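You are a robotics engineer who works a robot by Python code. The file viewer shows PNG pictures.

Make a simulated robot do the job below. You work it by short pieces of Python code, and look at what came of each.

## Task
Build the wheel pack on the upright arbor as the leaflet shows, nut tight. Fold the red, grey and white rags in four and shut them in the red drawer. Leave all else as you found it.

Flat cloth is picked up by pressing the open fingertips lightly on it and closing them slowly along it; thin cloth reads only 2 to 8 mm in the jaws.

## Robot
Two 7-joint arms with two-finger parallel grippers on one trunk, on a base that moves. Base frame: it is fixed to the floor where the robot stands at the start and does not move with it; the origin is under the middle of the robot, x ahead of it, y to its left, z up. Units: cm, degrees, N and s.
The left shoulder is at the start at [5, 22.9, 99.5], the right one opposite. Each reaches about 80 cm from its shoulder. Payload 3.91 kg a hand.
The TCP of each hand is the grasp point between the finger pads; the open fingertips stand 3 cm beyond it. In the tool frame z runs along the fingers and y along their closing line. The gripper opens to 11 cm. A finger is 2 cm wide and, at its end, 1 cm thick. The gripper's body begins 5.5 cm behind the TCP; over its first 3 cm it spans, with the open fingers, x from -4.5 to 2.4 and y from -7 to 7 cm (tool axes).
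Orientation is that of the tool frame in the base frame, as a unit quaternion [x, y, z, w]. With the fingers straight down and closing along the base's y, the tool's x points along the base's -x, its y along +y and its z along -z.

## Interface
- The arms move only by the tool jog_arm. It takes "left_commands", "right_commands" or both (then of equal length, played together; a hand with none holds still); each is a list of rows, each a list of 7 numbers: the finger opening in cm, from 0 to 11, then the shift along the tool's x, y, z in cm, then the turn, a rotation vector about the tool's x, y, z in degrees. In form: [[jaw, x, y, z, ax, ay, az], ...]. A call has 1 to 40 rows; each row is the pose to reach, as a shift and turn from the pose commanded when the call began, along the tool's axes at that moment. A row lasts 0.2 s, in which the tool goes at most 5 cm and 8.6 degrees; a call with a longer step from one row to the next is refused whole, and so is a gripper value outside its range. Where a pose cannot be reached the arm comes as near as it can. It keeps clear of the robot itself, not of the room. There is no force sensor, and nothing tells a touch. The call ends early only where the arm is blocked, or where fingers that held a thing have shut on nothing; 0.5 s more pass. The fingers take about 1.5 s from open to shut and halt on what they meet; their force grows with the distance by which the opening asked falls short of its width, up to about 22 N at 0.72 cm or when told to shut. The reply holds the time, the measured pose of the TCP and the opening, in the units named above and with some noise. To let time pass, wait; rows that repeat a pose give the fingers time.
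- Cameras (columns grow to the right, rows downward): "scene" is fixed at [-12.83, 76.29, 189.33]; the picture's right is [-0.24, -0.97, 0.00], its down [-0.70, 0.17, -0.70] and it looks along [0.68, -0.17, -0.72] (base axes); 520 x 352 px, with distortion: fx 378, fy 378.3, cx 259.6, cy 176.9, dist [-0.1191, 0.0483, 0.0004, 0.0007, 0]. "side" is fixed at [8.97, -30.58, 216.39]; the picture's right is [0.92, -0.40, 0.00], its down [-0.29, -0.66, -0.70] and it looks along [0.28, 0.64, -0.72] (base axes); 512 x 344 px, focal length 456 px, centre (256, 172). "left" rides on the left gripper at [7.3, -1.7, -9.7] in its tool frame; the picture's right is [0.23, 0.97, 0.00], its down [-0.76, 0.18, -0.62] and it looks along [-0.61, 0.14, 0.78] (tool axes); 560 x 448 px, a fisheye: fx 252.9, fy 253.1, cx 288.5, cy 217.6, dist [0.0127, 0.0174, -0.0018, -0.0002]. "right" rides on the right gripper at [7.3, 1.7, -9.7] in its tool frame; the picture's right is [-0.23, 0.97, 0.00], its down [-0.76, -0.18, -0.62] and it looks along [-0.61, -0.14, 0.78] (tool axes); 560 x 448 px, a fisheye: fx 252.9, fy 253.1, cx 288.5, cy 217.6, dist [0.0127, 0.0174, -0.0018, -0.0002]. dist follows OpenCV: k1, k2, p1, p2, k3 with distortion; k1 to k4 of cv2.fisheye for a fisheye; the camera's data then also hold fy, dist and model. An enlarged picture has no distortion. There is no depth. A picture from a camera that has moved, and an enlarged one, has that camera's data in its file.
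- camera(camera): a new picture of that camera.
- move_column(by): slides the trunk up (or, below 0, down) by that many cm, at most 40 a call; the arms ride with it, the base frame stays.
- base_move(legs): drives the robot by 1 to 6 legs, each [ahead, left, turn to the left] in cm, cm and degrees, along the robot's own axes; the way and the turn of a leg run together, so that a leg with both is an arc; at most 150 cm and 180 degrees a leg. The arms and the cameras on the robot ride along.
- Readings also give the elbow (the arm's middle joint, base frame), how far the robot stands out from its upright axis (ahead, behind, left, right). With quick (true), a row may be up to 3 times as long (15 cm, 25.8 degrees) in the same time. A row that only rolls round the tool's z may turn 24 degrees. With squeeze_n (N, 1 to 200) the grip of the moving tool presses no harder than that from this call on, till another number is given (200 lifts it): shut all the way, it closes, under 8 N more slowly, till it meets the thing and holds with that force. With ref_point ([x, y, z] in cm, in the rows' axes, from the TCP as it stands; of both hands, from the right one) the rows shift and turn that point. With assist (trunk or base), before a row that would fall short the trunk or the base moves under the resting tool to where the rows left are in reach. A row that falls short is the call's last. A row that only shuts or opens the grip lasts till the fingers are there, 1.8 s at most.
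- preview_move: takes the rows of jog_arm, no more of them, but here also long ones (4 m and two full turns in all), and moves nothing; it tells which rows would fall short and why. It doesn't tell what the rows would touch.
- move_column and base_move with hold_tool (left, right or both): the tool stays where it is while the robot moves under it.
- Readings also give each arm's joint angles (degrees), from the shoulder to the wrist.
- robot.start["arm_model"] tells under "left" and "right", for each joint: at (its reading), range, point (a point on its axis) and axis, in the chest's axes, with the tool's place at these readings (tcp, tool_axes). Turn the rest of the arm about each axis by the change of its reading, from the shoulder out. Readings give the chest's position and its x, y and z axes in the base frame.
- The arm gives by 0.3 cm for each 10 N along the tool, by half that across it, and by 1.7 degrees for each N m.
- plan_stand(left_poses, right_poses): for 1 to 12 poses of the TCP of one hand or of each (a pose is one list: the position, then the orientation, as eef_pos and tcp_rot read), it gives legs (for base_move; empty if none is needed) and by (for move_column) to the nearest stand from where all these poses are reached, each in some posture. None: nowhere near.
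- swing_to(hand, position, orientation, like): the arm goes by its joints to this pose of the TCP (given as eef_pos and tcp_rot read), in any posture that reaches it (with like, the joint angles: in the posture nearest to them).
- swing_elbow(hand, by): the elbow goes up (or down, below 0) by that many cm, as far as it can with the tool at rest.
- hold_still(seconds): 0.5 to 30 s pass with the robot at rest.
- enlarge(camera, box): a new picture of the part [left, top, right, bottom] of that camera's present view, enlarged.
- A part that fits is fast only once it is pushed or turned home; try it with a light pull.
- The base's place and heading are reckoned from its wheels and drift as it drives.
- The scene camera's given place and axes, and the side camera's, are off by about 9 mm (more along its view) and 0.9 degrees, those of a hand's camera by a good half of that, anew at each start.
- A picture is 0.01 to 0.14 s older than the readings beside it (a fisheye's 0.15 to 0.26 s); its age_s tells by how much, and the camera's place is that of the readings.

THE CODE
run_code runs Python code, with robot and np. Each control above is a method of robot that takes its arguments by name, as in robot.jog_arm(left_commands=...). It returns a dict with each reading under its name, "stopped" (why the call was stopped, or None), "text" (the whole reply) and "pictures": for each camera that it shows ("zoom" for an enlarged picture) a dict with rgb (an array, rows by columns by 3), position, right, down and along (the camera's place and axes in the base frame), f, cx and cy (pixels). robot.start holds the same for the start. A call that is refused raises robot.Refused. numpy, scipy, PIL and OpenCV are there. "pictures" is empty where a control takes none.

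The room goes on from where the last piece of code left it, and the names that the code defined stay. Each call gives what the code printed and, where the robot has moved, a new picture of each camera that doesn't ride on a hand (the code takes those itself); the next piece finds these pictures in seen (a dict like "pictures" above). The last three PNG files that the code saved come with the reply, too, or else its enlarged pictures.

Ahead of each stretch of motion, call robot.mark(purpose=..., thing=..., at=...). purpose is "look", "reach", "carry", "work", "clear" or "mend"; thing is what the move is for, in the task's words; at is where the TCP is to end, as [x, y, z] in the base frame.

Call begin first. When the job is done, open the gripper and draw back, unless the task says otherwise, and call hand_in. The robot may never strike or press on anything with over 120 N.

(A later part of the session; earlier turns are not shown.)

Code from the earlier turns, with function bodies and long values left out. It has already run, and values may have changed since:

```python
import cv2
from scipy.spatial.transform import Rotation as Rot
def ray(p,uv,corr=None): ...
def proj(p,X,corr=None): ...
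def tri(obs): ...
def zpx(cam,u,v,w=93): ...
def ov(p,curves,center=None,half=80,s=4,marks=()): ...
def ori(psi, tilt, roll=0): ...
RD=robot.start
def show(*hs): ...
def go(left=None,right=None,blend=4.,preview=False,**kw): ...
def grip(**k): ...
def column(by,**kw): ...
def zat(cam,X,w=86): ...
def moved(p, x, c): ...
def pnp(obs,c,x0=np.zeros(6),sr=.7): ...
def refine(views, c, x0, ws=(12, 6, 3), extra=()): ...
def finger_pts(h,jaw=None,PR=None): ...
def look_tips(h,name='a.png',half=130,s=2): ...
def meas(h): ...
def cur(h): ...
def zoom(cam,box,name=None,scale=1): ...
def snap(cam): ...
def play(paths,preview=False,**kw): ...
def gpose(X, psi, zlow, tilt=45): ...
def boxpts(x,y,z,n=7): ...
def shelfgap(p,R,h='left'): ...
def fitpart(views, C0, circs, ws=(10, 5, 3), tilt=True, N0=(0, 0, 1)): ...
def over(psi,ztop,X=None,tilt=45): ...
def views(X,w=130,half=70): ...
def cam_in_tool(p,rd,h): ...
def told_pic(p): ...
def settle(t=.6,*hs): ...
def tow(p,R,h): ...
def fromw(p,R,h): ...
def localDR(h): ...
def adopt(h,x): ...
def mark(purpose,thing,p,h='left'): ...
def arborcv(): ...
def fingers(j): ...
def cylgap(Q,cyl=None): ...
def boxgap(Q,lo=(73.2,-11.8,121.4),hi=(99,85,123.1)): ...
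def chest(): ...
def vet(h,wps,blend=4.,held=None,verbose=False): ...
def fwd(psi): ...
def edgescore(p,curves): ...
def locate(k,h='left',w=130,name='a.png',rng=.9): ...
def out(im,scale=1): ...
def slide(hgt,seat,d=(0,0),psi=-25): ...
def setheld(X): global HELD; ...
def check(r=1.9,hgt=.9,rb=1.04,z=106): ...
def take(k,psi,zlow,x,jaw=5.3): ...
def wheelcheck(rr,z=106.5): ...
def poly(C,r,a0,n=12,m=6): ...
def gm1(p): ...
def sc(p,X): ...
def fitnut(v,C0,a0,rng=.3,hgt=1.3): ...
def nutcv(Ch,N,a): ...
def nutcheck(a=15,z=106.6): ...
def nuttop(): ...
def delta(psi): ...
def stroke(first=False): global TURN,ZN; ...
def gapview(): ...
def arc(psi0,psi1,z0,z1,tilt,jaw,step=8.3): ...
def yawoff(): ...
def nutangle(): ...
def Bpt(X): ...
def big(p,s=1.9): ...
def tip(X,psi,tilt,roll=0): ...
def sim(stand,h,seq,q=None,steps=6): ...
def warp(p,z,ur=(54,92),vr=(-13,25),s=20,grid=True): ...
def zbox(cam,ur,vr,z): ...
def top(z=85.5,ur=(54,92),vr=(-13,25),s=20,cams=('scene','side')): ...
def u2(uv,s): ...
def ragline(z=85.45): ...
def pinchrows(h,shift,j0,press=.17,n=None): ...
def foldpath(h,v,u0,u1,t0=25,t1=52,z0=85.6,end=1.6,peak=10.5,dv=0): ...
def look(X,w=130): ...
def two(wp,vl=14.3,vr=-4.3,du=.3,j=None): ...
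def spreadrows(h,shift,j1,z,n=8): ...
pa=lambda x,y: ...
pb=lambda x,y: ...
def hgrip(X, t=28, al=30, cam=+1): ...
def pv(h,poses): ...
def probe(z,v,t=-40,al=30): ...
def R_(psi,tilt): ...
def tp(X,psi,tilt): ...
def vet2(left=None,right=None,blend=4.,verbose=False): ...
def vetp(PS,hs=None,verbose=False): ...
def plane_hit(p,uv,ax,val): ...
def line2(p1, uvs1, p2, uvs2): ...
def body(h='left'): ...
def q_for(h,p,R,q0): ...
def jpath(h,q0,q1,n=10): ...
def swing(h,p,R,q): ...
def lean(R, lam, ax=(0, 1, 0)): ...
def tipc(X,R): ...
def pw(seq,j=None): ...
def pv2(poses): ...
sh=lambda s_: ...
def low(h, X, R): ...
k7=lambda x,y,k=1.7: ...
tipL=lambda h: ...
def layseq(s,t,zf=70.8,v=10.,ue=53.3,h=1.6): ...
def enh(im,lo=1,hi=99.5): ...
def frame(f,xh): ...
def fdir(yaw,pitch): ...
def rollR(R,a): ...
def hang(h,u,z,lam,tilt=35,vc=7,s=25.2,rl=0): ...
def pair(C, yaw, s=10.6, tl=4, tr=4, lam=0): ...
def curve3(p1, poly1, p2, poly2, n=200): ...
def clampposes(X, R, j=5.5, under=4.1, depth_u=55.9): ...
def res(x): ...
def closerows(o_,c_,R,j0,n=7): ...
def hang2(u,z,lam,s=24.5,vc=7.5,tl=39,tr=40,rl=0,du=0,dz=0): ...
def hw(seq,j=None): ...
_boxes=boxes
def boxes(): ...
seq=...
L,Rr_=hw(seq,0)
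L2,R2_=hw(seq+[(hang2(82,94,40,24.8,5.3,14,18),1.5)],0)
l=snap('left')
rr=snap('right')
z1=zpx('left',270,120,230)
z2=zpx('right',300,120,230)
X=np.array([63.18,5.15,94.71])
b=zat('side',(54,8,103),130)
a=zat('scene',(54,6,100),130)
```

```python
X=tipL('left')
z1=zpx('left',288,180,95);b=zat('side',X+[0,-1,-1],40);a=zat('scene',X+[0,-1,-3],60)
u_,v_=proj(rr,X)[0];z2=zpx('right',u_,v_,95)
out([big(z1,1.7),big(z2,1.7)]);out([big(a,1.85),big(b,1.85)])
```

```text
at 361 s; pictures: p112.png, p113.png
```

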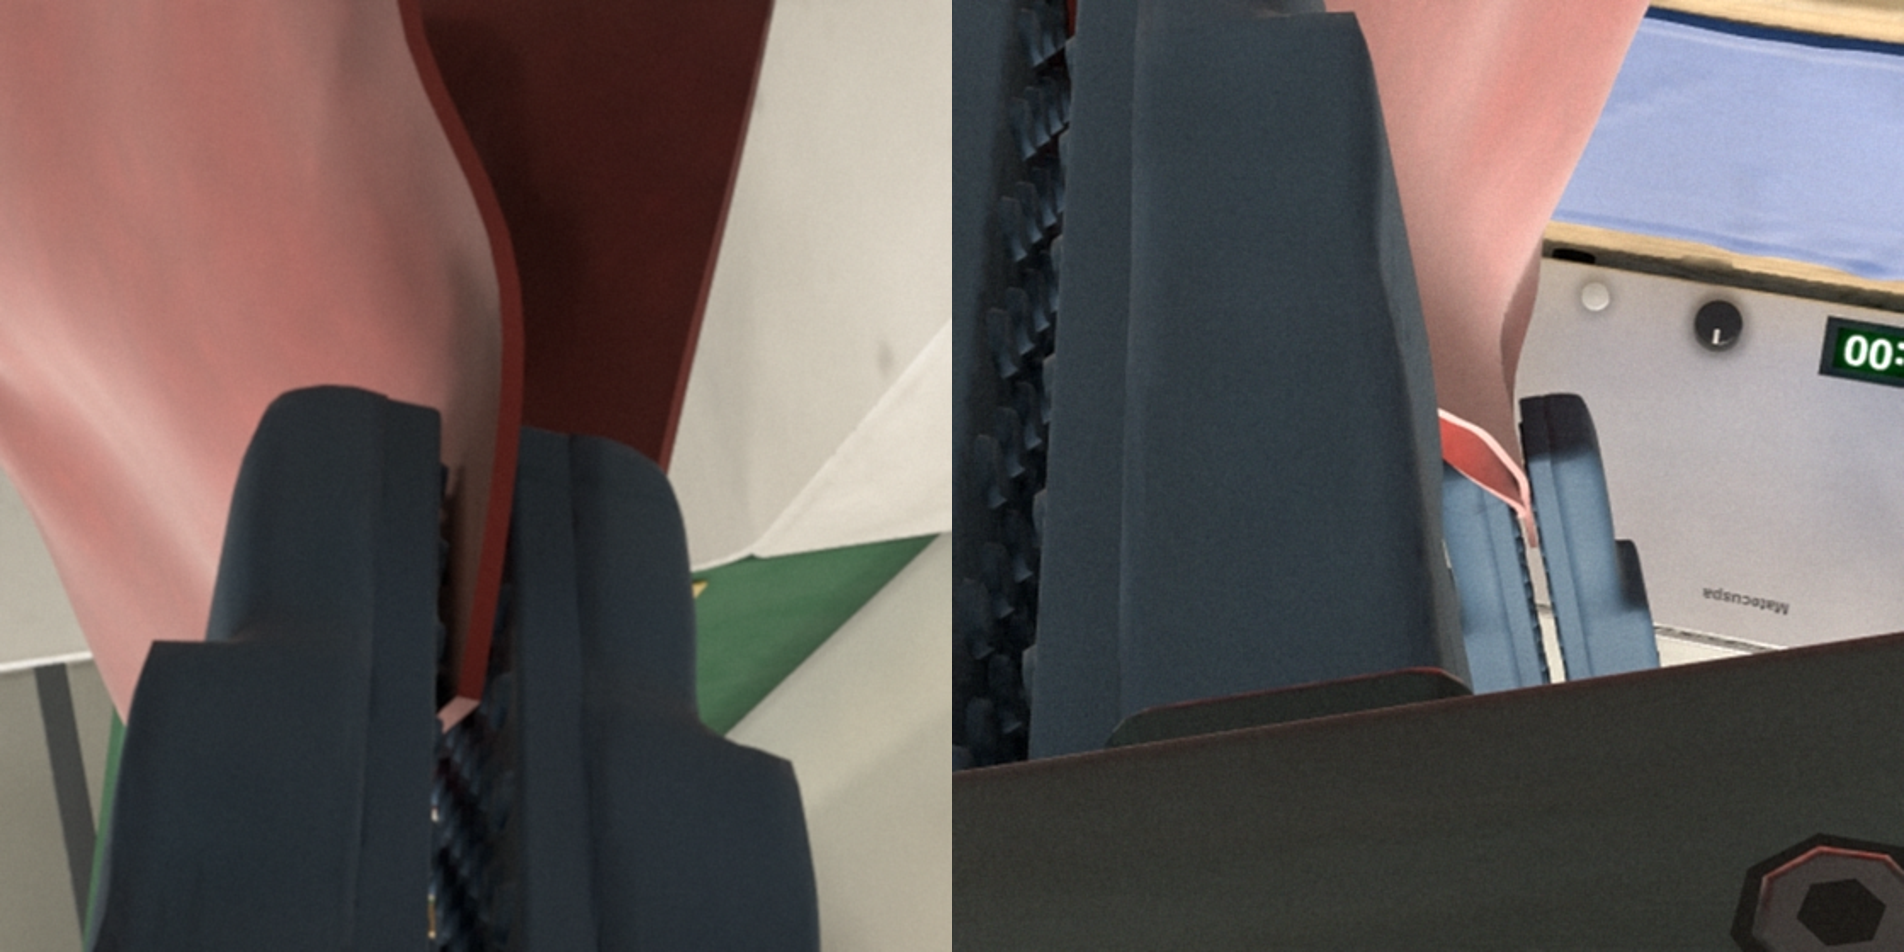

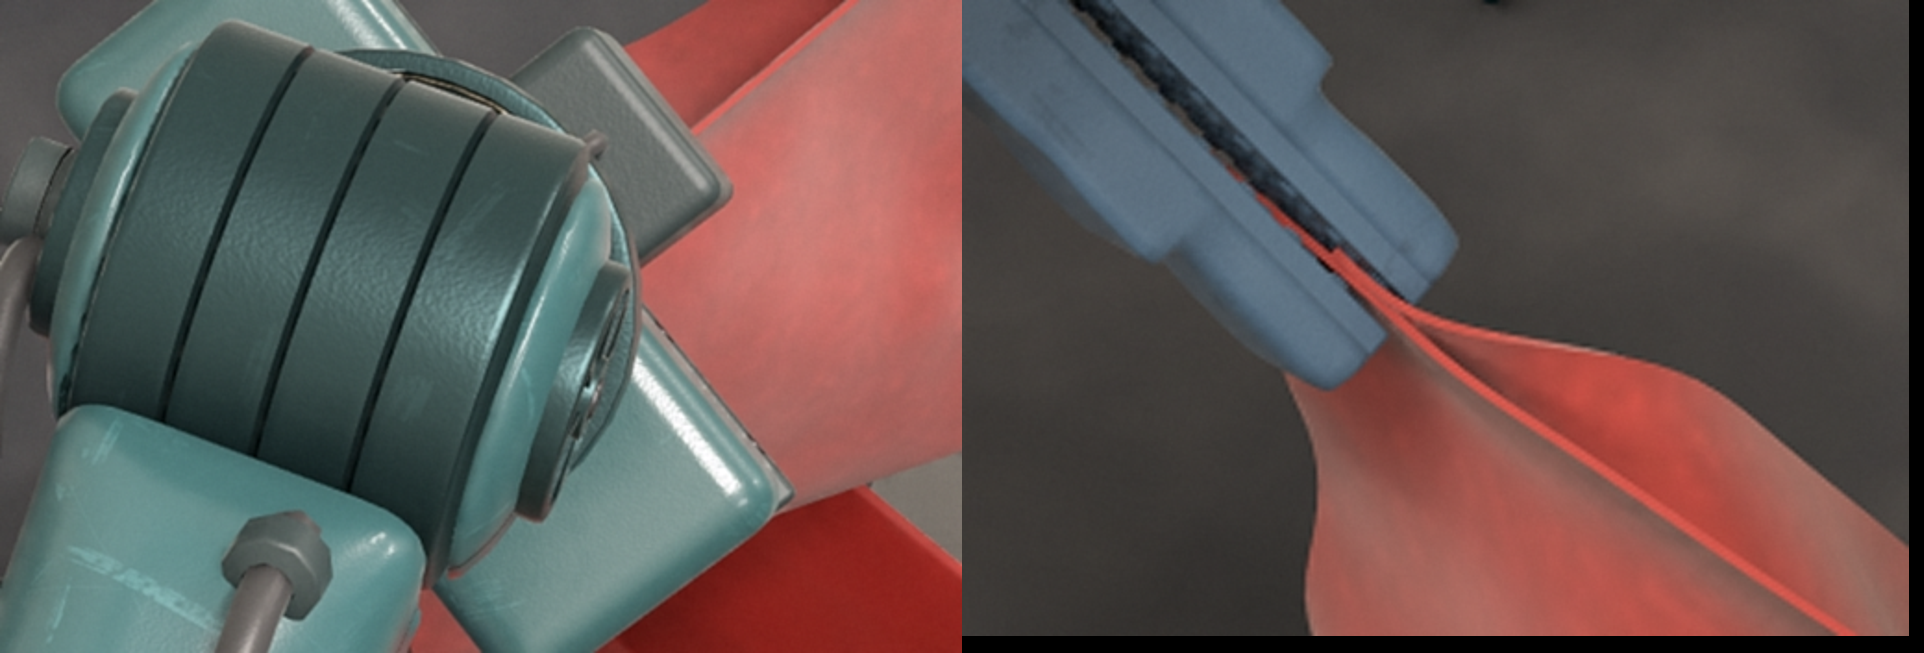

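```python
seq=[(hang2(63,107.5,22,23.8,7.5,35,35),3.5),(hang2(65,97,35,23,7.5,30,26),3.),(hang2(58.3,87.3,60,22,8,28,15,dz=-1.0),2.2)]
L,Rr_=hw(seq,0)
Rr_[-1]=(*tipc((59,-3,87.6),lean(ori(90,15),45)),0,2.2)
vet2(left=L,right=Rr_,blend=4)
mark('mend','red rag',L[-1][0])
go(left=L,right=Rr_,blend=4)
X=tipL('left');print(X)
z1=zpx('left',288,180,140);b=zat('side',X,60);a=zat('scene',X,60)
out([big(z1,1.7),big(zat('side',(66,8,86),130),1.85)]);out([big(a,1.85),big(b,1.85)])
```

```text
left 15 rows {'ik': (-0.0, 14), 'table.f': (0.1, 14), 'sideL': (3.9, 14)} q range [ 15.  55. -65. 113. -12. -69. -44.] [ 70.  66. -50. 129. 100. -32. -13.]
right 15 rows {'ik': (-0.0, 14), 'table.f': (1.1, 14)} q range [  67.   45. -100.  110.   13.  -62.  -41.] [ 98.  65. -80. 127. 106. -45.   5.]
hand-hand 20.2 at row 14
left t=364.7 at [56.01 20.41 88.11] off [ 0.    0.01 -0.01] rot off [-0.03 -0.06 -0.  ] jaw 0.26 q [ 15.  54. -56. 121. -12. -31. -14.] elbow [ 23.  54. 101.]
right t=364.7 at [57.07 -3.77 89.7 ] off [0.12 0.01 0.05] rot off [ 0.1   0.02 -0.17] jaw 0.19 q [ 66.  45. -99. 123.  13. -62.   4.] elbow [ 38. -37. 110.]
[58.3 19.  86.8]
at 365 s; pictures: scene, side, p114.png, p115.png
```

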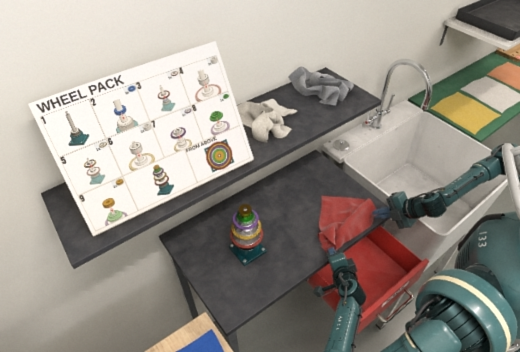

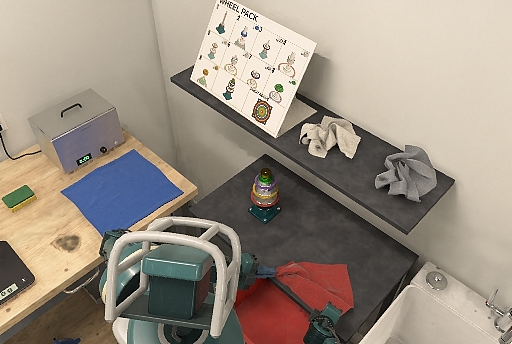

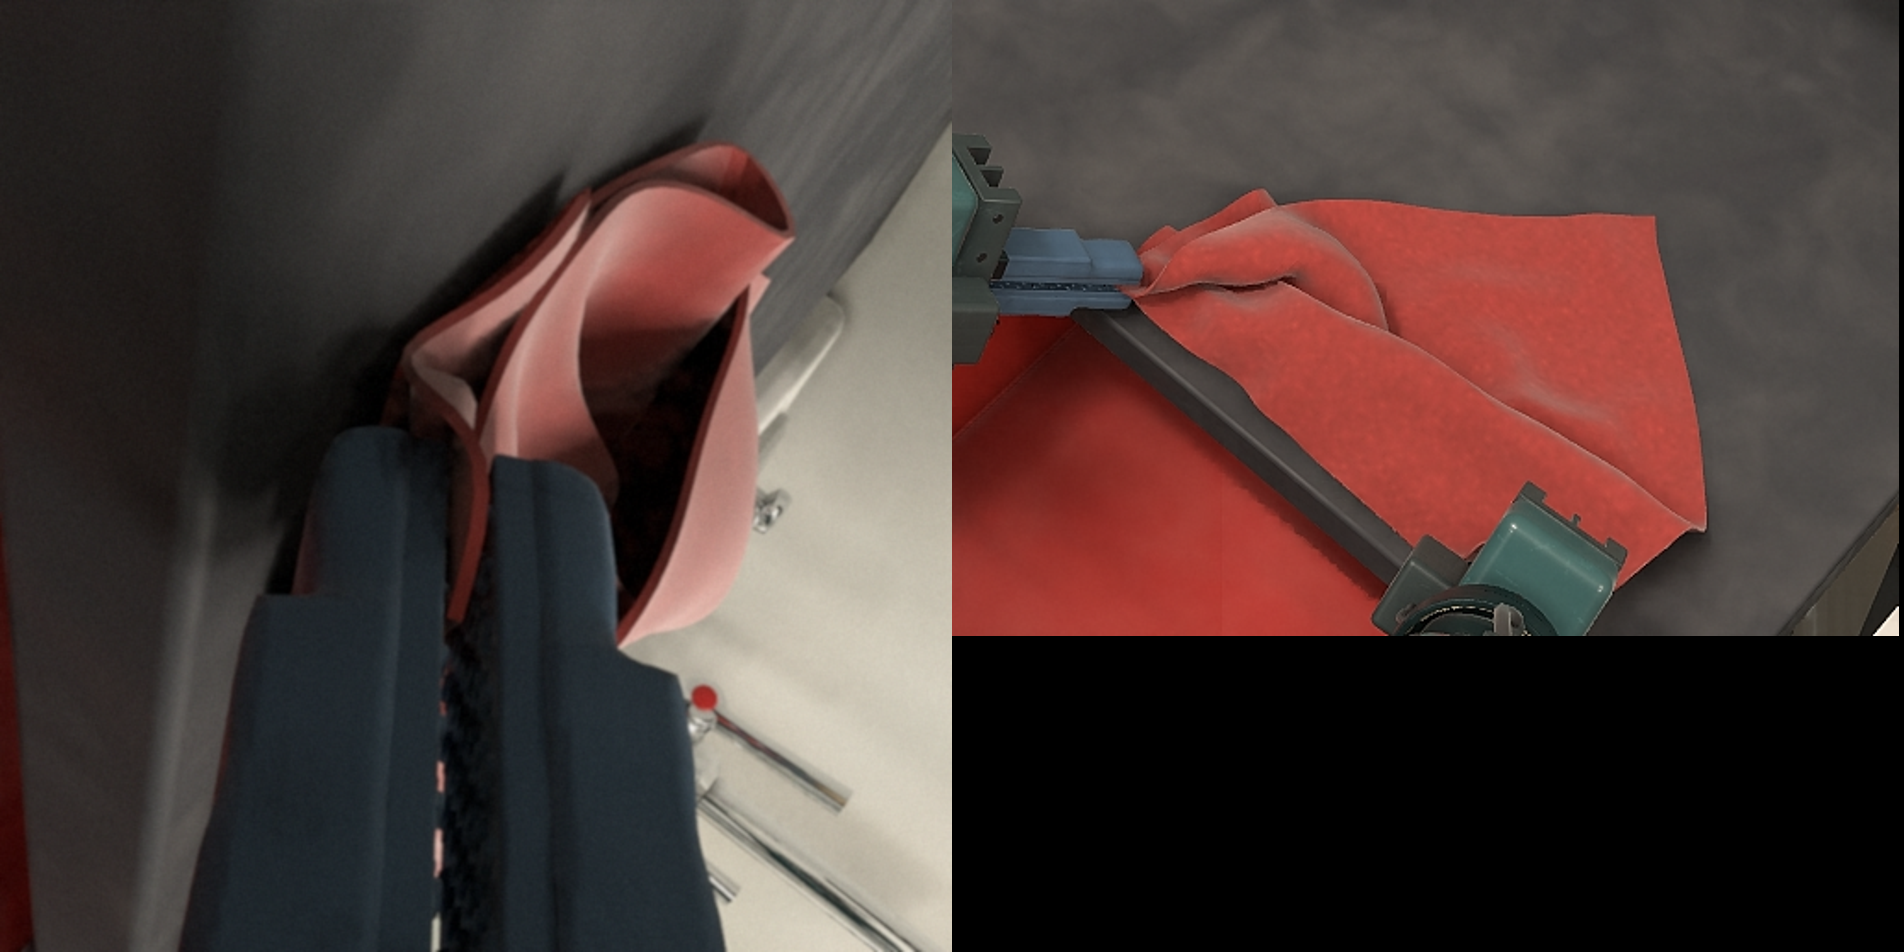

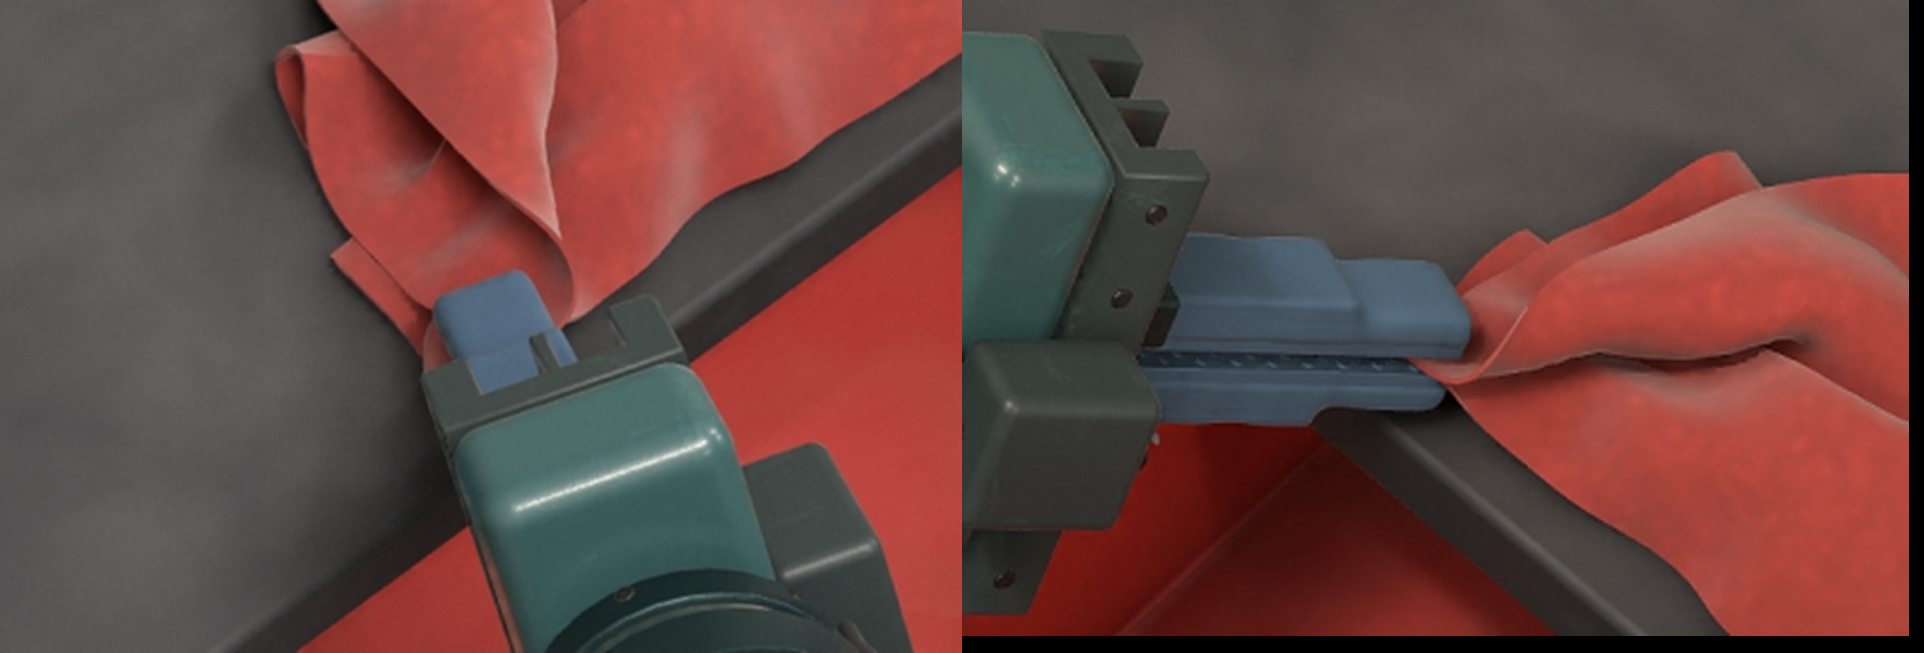

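```python
p,R=cur('left');up=R[:,1]*np.sign(R[2,1])
play({'left':[(p+up*.45,R,1.3),(p+up*.85,R,1.9),(p+up*.85,R,1.9)]});show('left')
z1=zpx('left',288,180,110);b=zat('side',X,40);a=zat('scene',X,45)
out([big(z1,1.7),big(b,1.85)]);out(big(a,1.85))
```

```text
left t=365.6 at [56.45 20.43 88.78] off [ 0.02  0.03 -0.08] rot off [-0.06 -0.1   0.19] jaw 1.87 q [ 16.  55. -56. 122. -10. -32. -15.] elbow [ 24.  54. 102.]
at 366 s; pictures: scene, side, p116.png, p117.png
```

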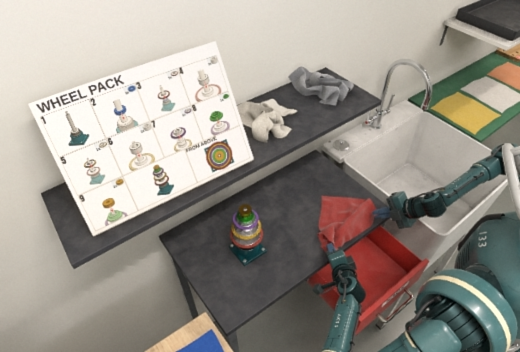

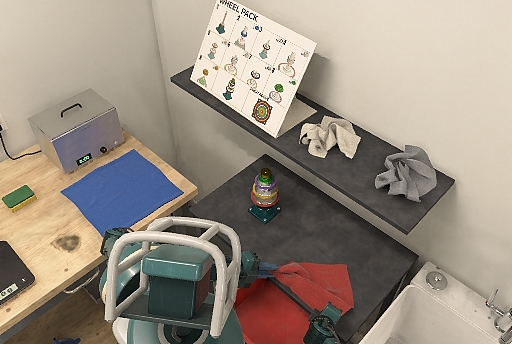

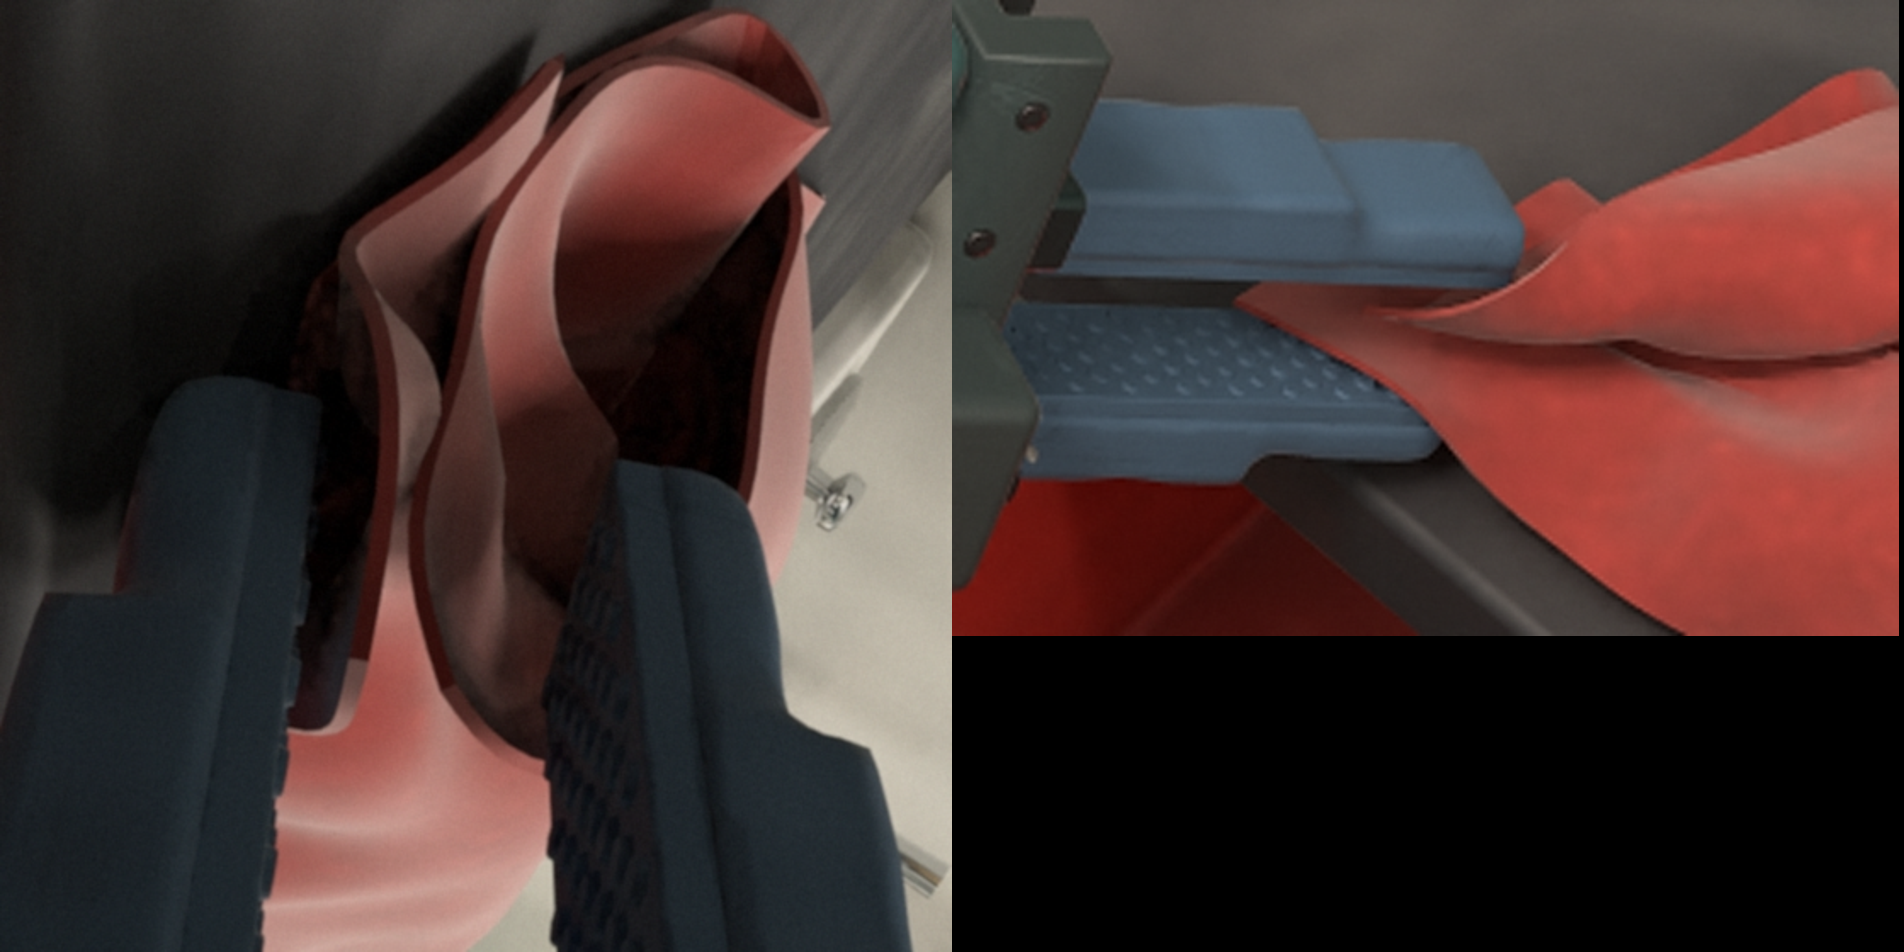

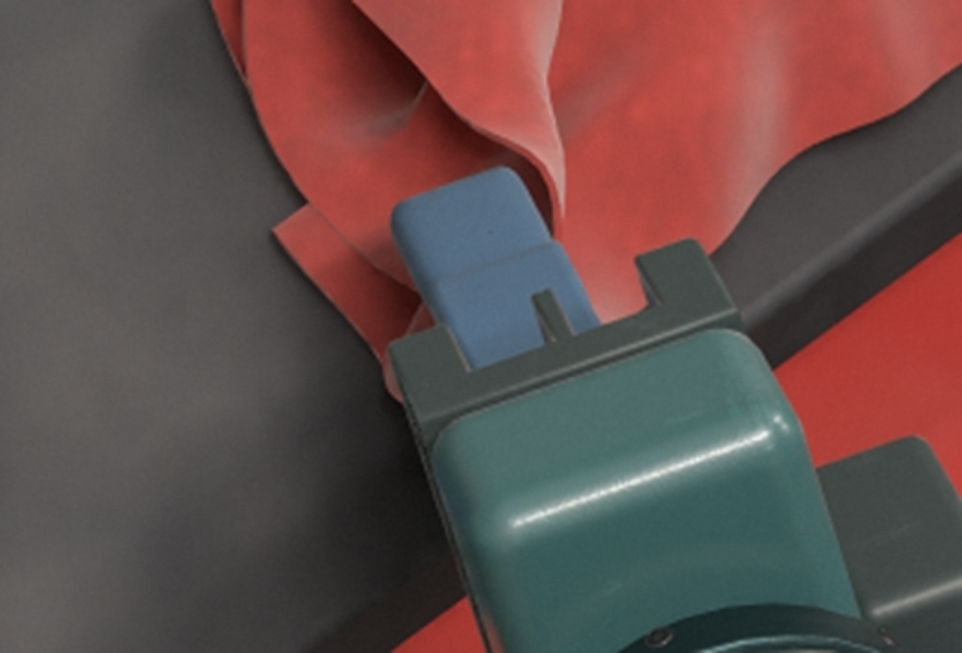

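```python
p,R=meas('left')
# the side camera's view of the lower fingertip fixes the small offset between the two cameras
lowc=p+R@np.array([-1,-RD['left_opening']/2*np.sign(R[2,1]),3]);print(proj(b,lowc),k7(1443-952,412,1.85))
duv=proj(b,lowc)[0]-np.array(k7(1443-952,412,1.85))
for n,u1,u2 in(('Q',(352,660),(284,302)),('H2',(447,690),(426,316))):
    Xc,e=tri([(z1,k7(*u1)),(b,np.array(k7(*u2,1.85))+duv)]);print(n,R.T@(Xc-p),e)
out([cv2.resize(ov(q_,finger_pts('left'),s=2),None,fx=.85,fy=.85,interpolation=cv2.INTER_AREA) for q_ in(z1,b)])
```

```text
[[270.14 201.36]] (265.1756756756757, 222.47297297297297)
Q [ 0.76 -0.62  0.33] [0.01 0.01]
H2 [-0.35  0.16  1.79] [0.02 0.02]
at 366 s; pictures: p118.png
```

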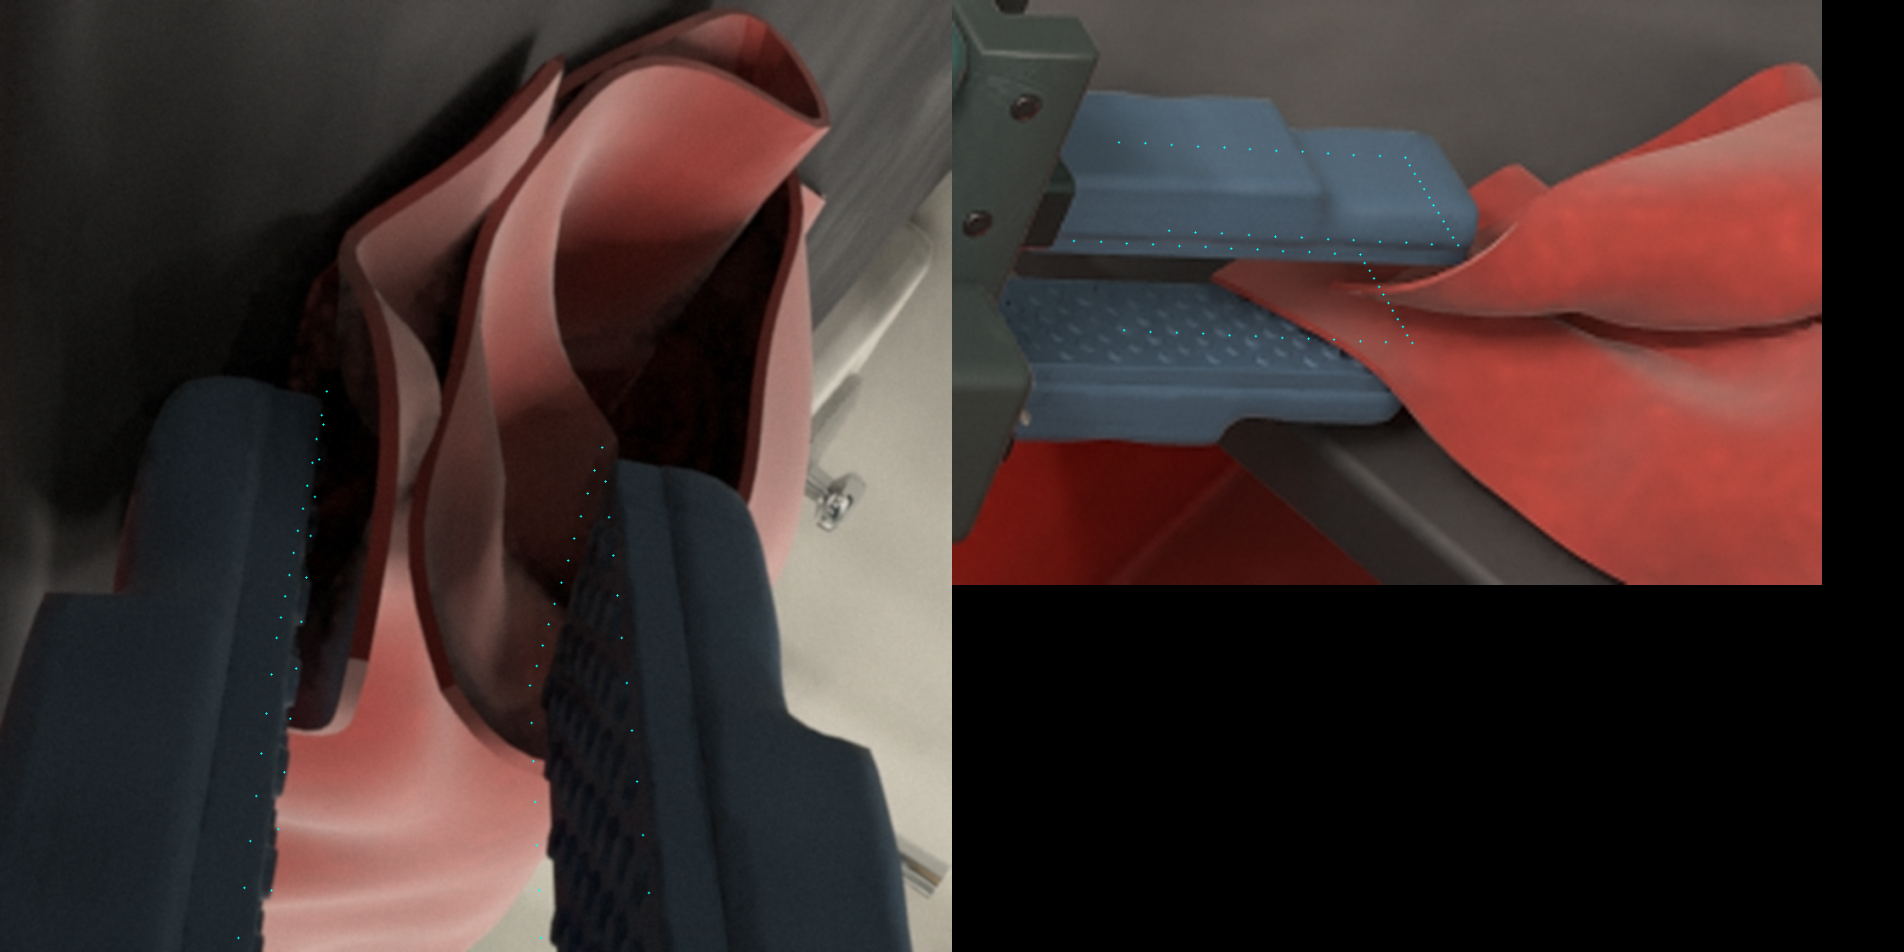

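```python
p,R=cur('left');d=R@np.array([1.1,0,-1.0]);d[2]=max(d[2],0.05);print(d)
play({'left':[(p+d*.5,R,1.9),(p+d,R,1.9)]});show('left')
z1=zpx('left',288,180,110);b=zat('side',X,40)
out([big(z1,1.7),big(b,1.85)])
```

```text
[-0.32  1.44  0.18]
left t=366.5 at [56.17 21.81 89.01] off [ 0.06 -0.04 -0.03] rot off [-0.03 -0.06 -0.  ] jaw 1.87 q [ 15.  57. -55. 122. -10. -30. -13.] elbow [ 23.  55. 103.]
at 366 s; pictures: scene, side, p119.png
```

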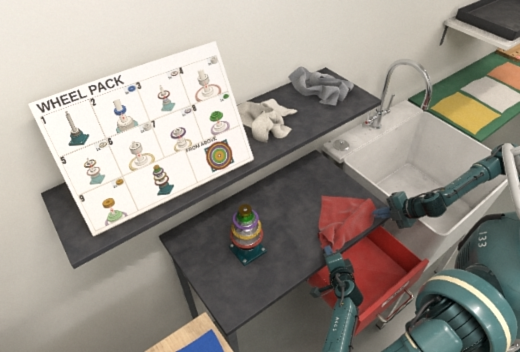

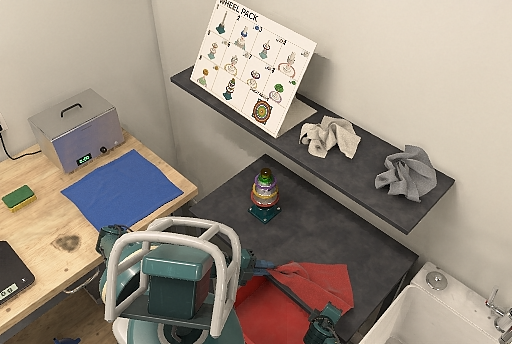

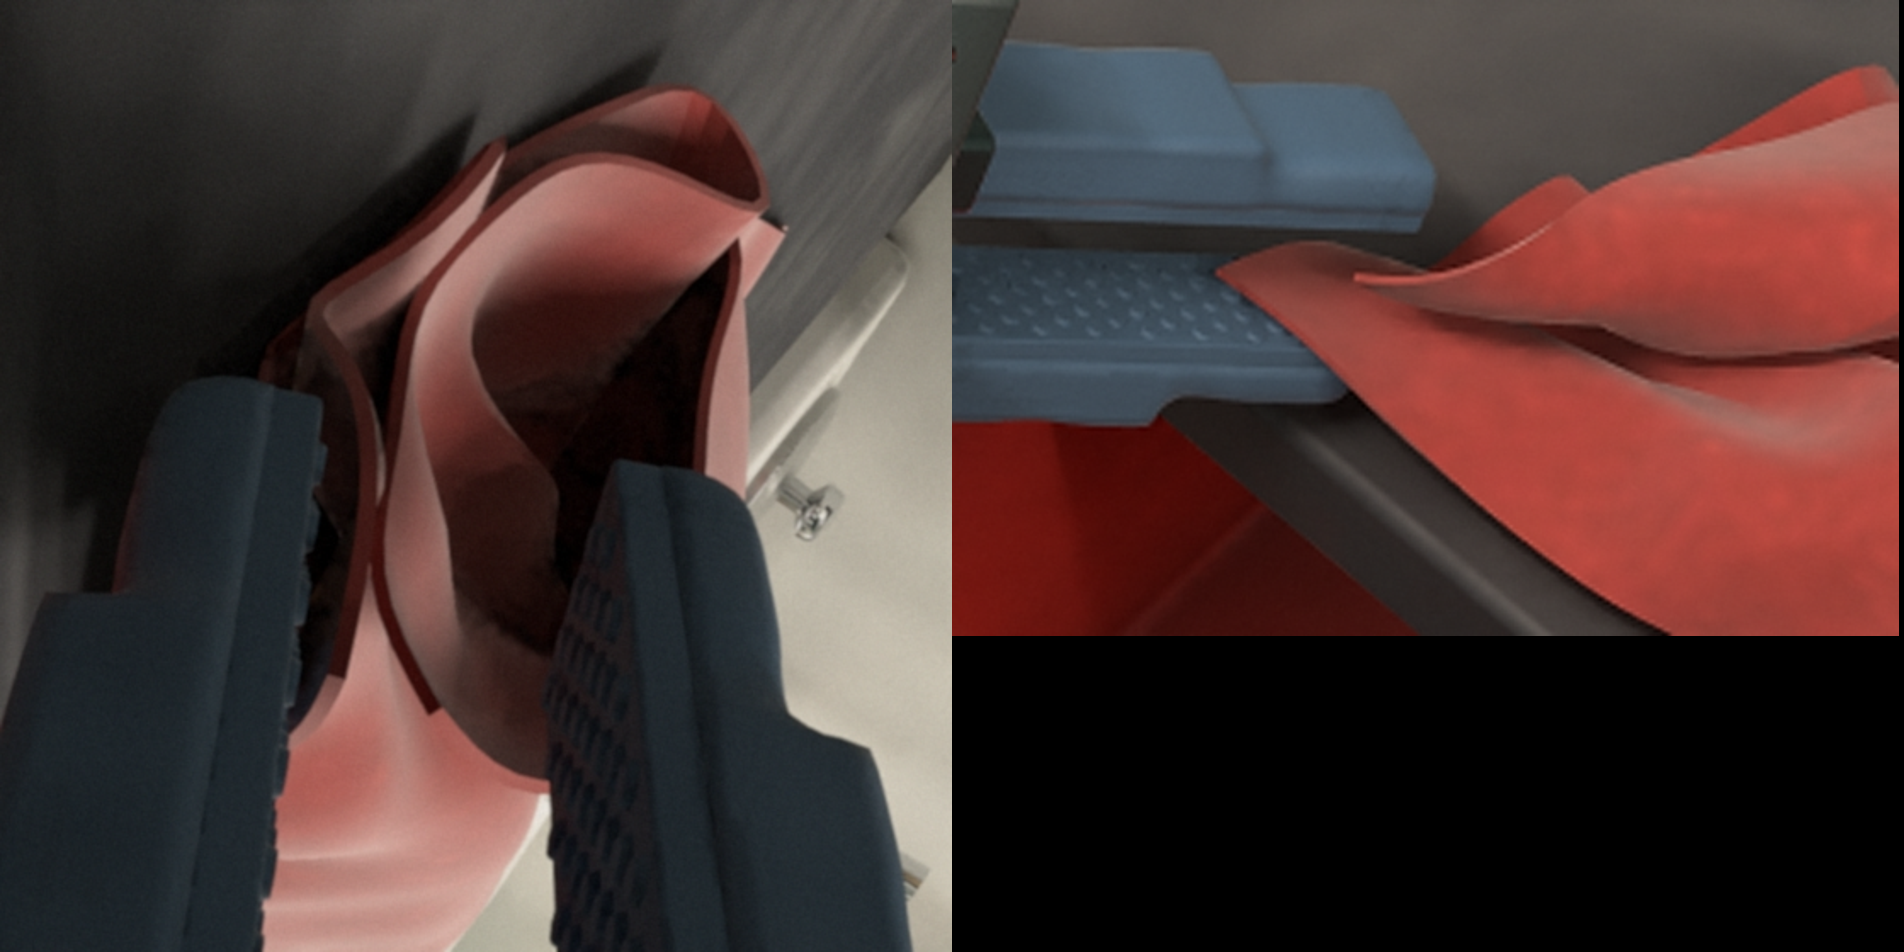

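```python
p,R=meas('left')
for n,u1,u2 in(('Q',(335,678),(265,272)),('H2',(432,712),(404,278))):
    Xc,e=tri([(z1,k7(*u1)),(b,np.array(k7(*u2,1.85))+duv)]);print(n,R.T@(Xc-p),e)
for u1 in((378,600),(378,550),(385,480),(395,400)):
    o_,d_=ray(z1,k7(*u1));o_=R.T@(o_-p);d_=R.T@d_[0];print([ (o_+d_*(zz-o_[2])/d_[2]).round(2) for zz in(3,3.5,4)])
```

```text
Q [ 0.12 -0.59  1.09] [0.05 0.05]
H2 [-0.96  0.27  2.48] [0.07 0.07]
[array([-0.51, -0.29,  3.  ]), array([-0.83, -0.24,  3.5 ]), array([-1.15, -0.19,  4.  ])]
[array([-0.11, -0.37,  3.  ]), array([-0.41, -0.32,  3.5 ]), array([-0.72, -0.28,  4.  ])]
[array([ 0.44, -0.43,  3.  ]), array([ 0.16, -0.39,  3.5 ]), array([-0.12, -0.35,  4.  ])]
[array([ 1.05, -0.49,  3.  ]), array([ 0.79, -0.45,  3.5 ]), array([ 0.53, -0.41,  4.  ])]
at 366 s; pictures: none, as the robot has not moved
```

```python
p,R=cur('left');c=np.array([.1,0,1.1]);R2_=R@Rot.from_euler('y',10,degrees=True).as_matrix()
p2=p+R@c-R2_@c+R@np.array([.6,0,-.3]);p2[2]+=.15
up=R2_[:,1]*np.sign(R2_[2,1])
play({'left':[((p+p2)/2,R@Rot.from_euler('y',5,degrees=True).as_matrix(),1.9),(p2,R2_,1.9),(p2-up*.2,R2_,.9),(p2-up*.5,R2_,0),(p2-up*.5,R2_,0)]});show('left')
z1=zpx('left',288,180,110);b=zat('side',X,40)
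out([big(z1,1.7),big(b,1.85)])
```

```text
left t=367.6 at [55.89 22.32 88.77] off [ 0.06 -0.01 -0.01] rot off [ 0.11  0.22 -0.07] jaw 0.19 q [ 14.  54. -56. 125. -14. -46. -13.] elbow [ 23.  53. 101.]
at 368 s; pictures: scene, side, p120.png
```

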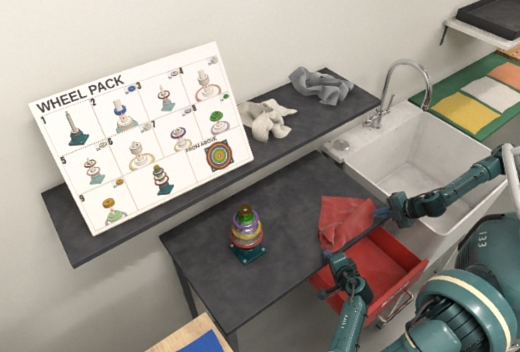

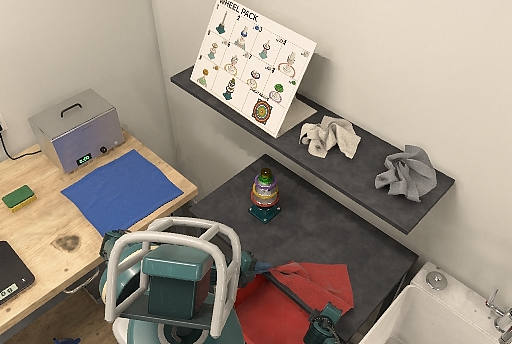

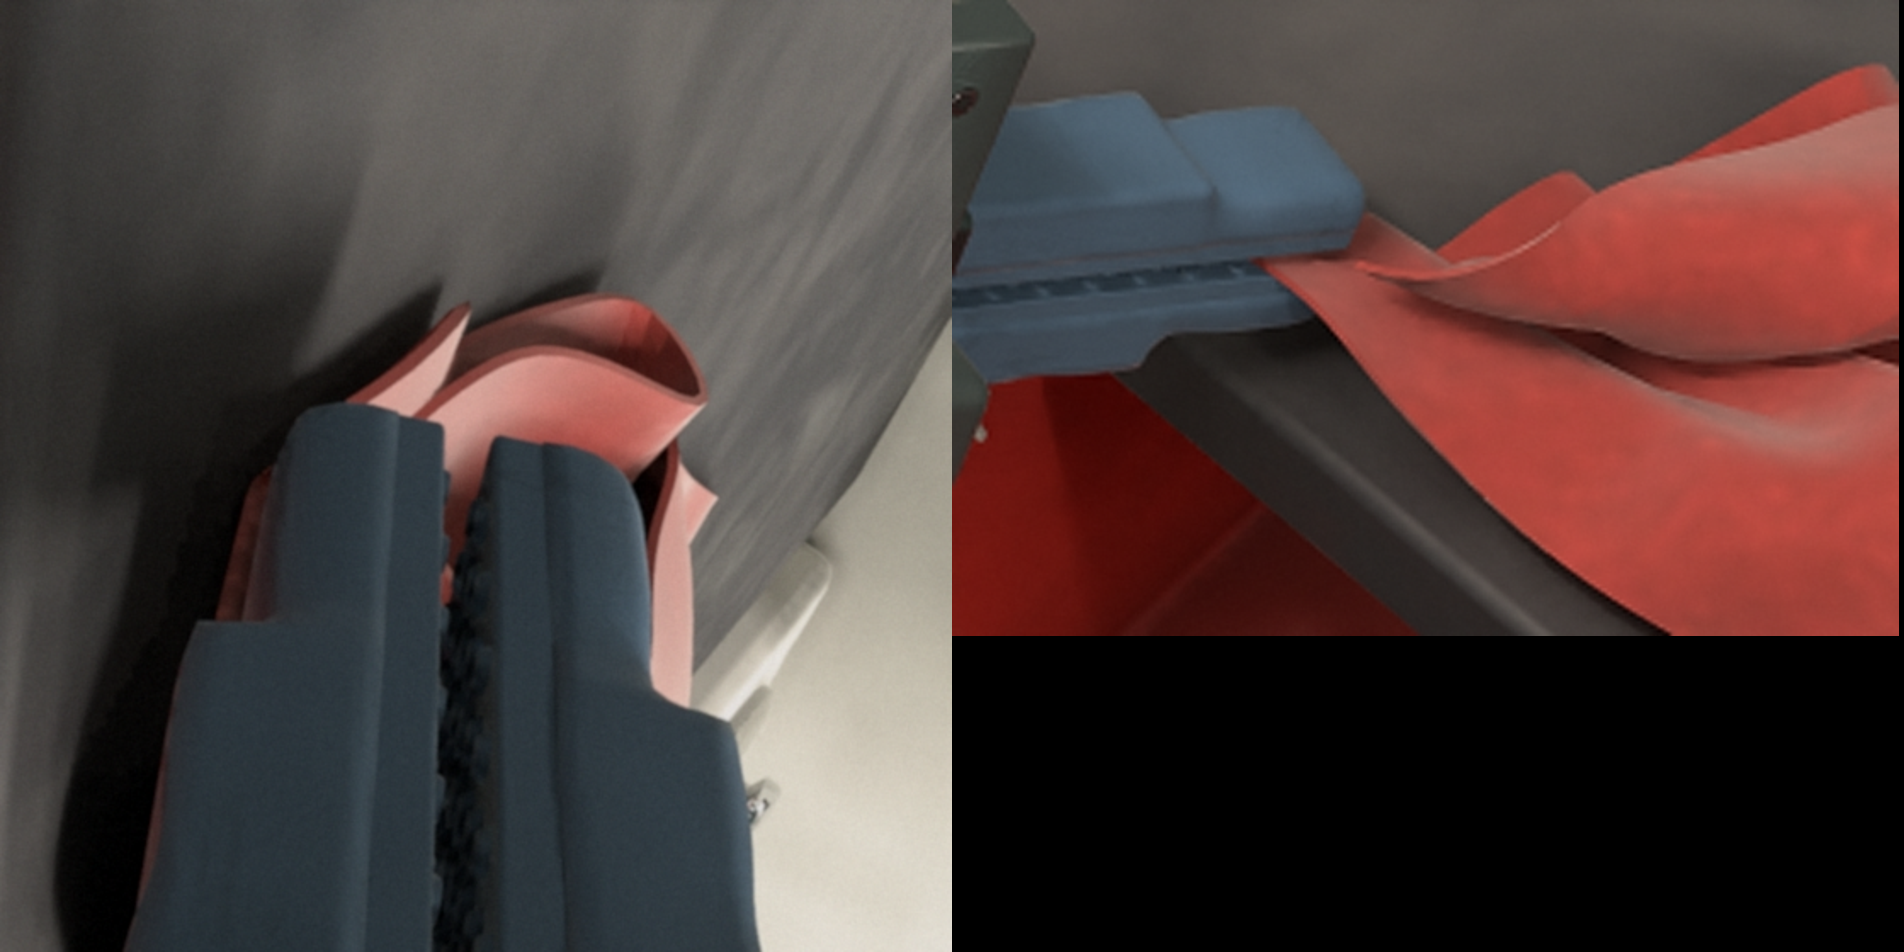

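```python
seq=[(hang2(56.5,96,42,24.5,7.8,24,25),3.2),(hang2(52,110,22,25.5,6.5,29,38),3.6),(hang2(48.5,110,15,25.7,5.8,29,38),2.5)]
L,Rr_=hw(seq,0)
vet2(left=L,right=Rr_,blend=3)
mark('mend','red rag',L[-1][0])
go(left=L,right=Rr_,blend=3)
l=snap('left');rr=snap('right');out([big(l,1.7),big(rr,1.7)])
a=zat('scene',(50,6,98),170);b=zat('side',(50,6,98),170);out([big(a,1.85),big(b,1.85)])
```

```text
left 11 rows {'ik': (-0.0, 10), 'table.f': (1.6, 0)} q range [ 16.  55. -57. 127.  -9. -86. -26.] [ 64.  62. -42. 139.  93. -47. -14.]
right 11 rows {'ik': (-0.0, 10), 'table.f': (2.1, 0)} q range [ 67.  47. -99. 125.  15. -61. -35.] [101.  73. -85. 136. 110. -48.   3.]
hand-hand 21.5 at row 0
left t=370.6 at [ 47.87  20.14 112.5 ] off [ 0.05  0.03 -0.03] rot off [-0.06  0.12  0.05] jaw 0.19 q [ 64.  57. -42. 137.  93. -86. -18.] elbow [ 34.  55. 113.]
right t=370.6 at [ 48.03  -8.97 112.33] off [ 0.14 -0.08  0.05] rot off [0.01 0.19 0.05] jaw 0.19 q [ 98.  72. -82. 133. 110. -60. -34.] elbow [ 29. -45. 122.]
at 372 s; pictures: scene, side, p121.png, p122.png
```

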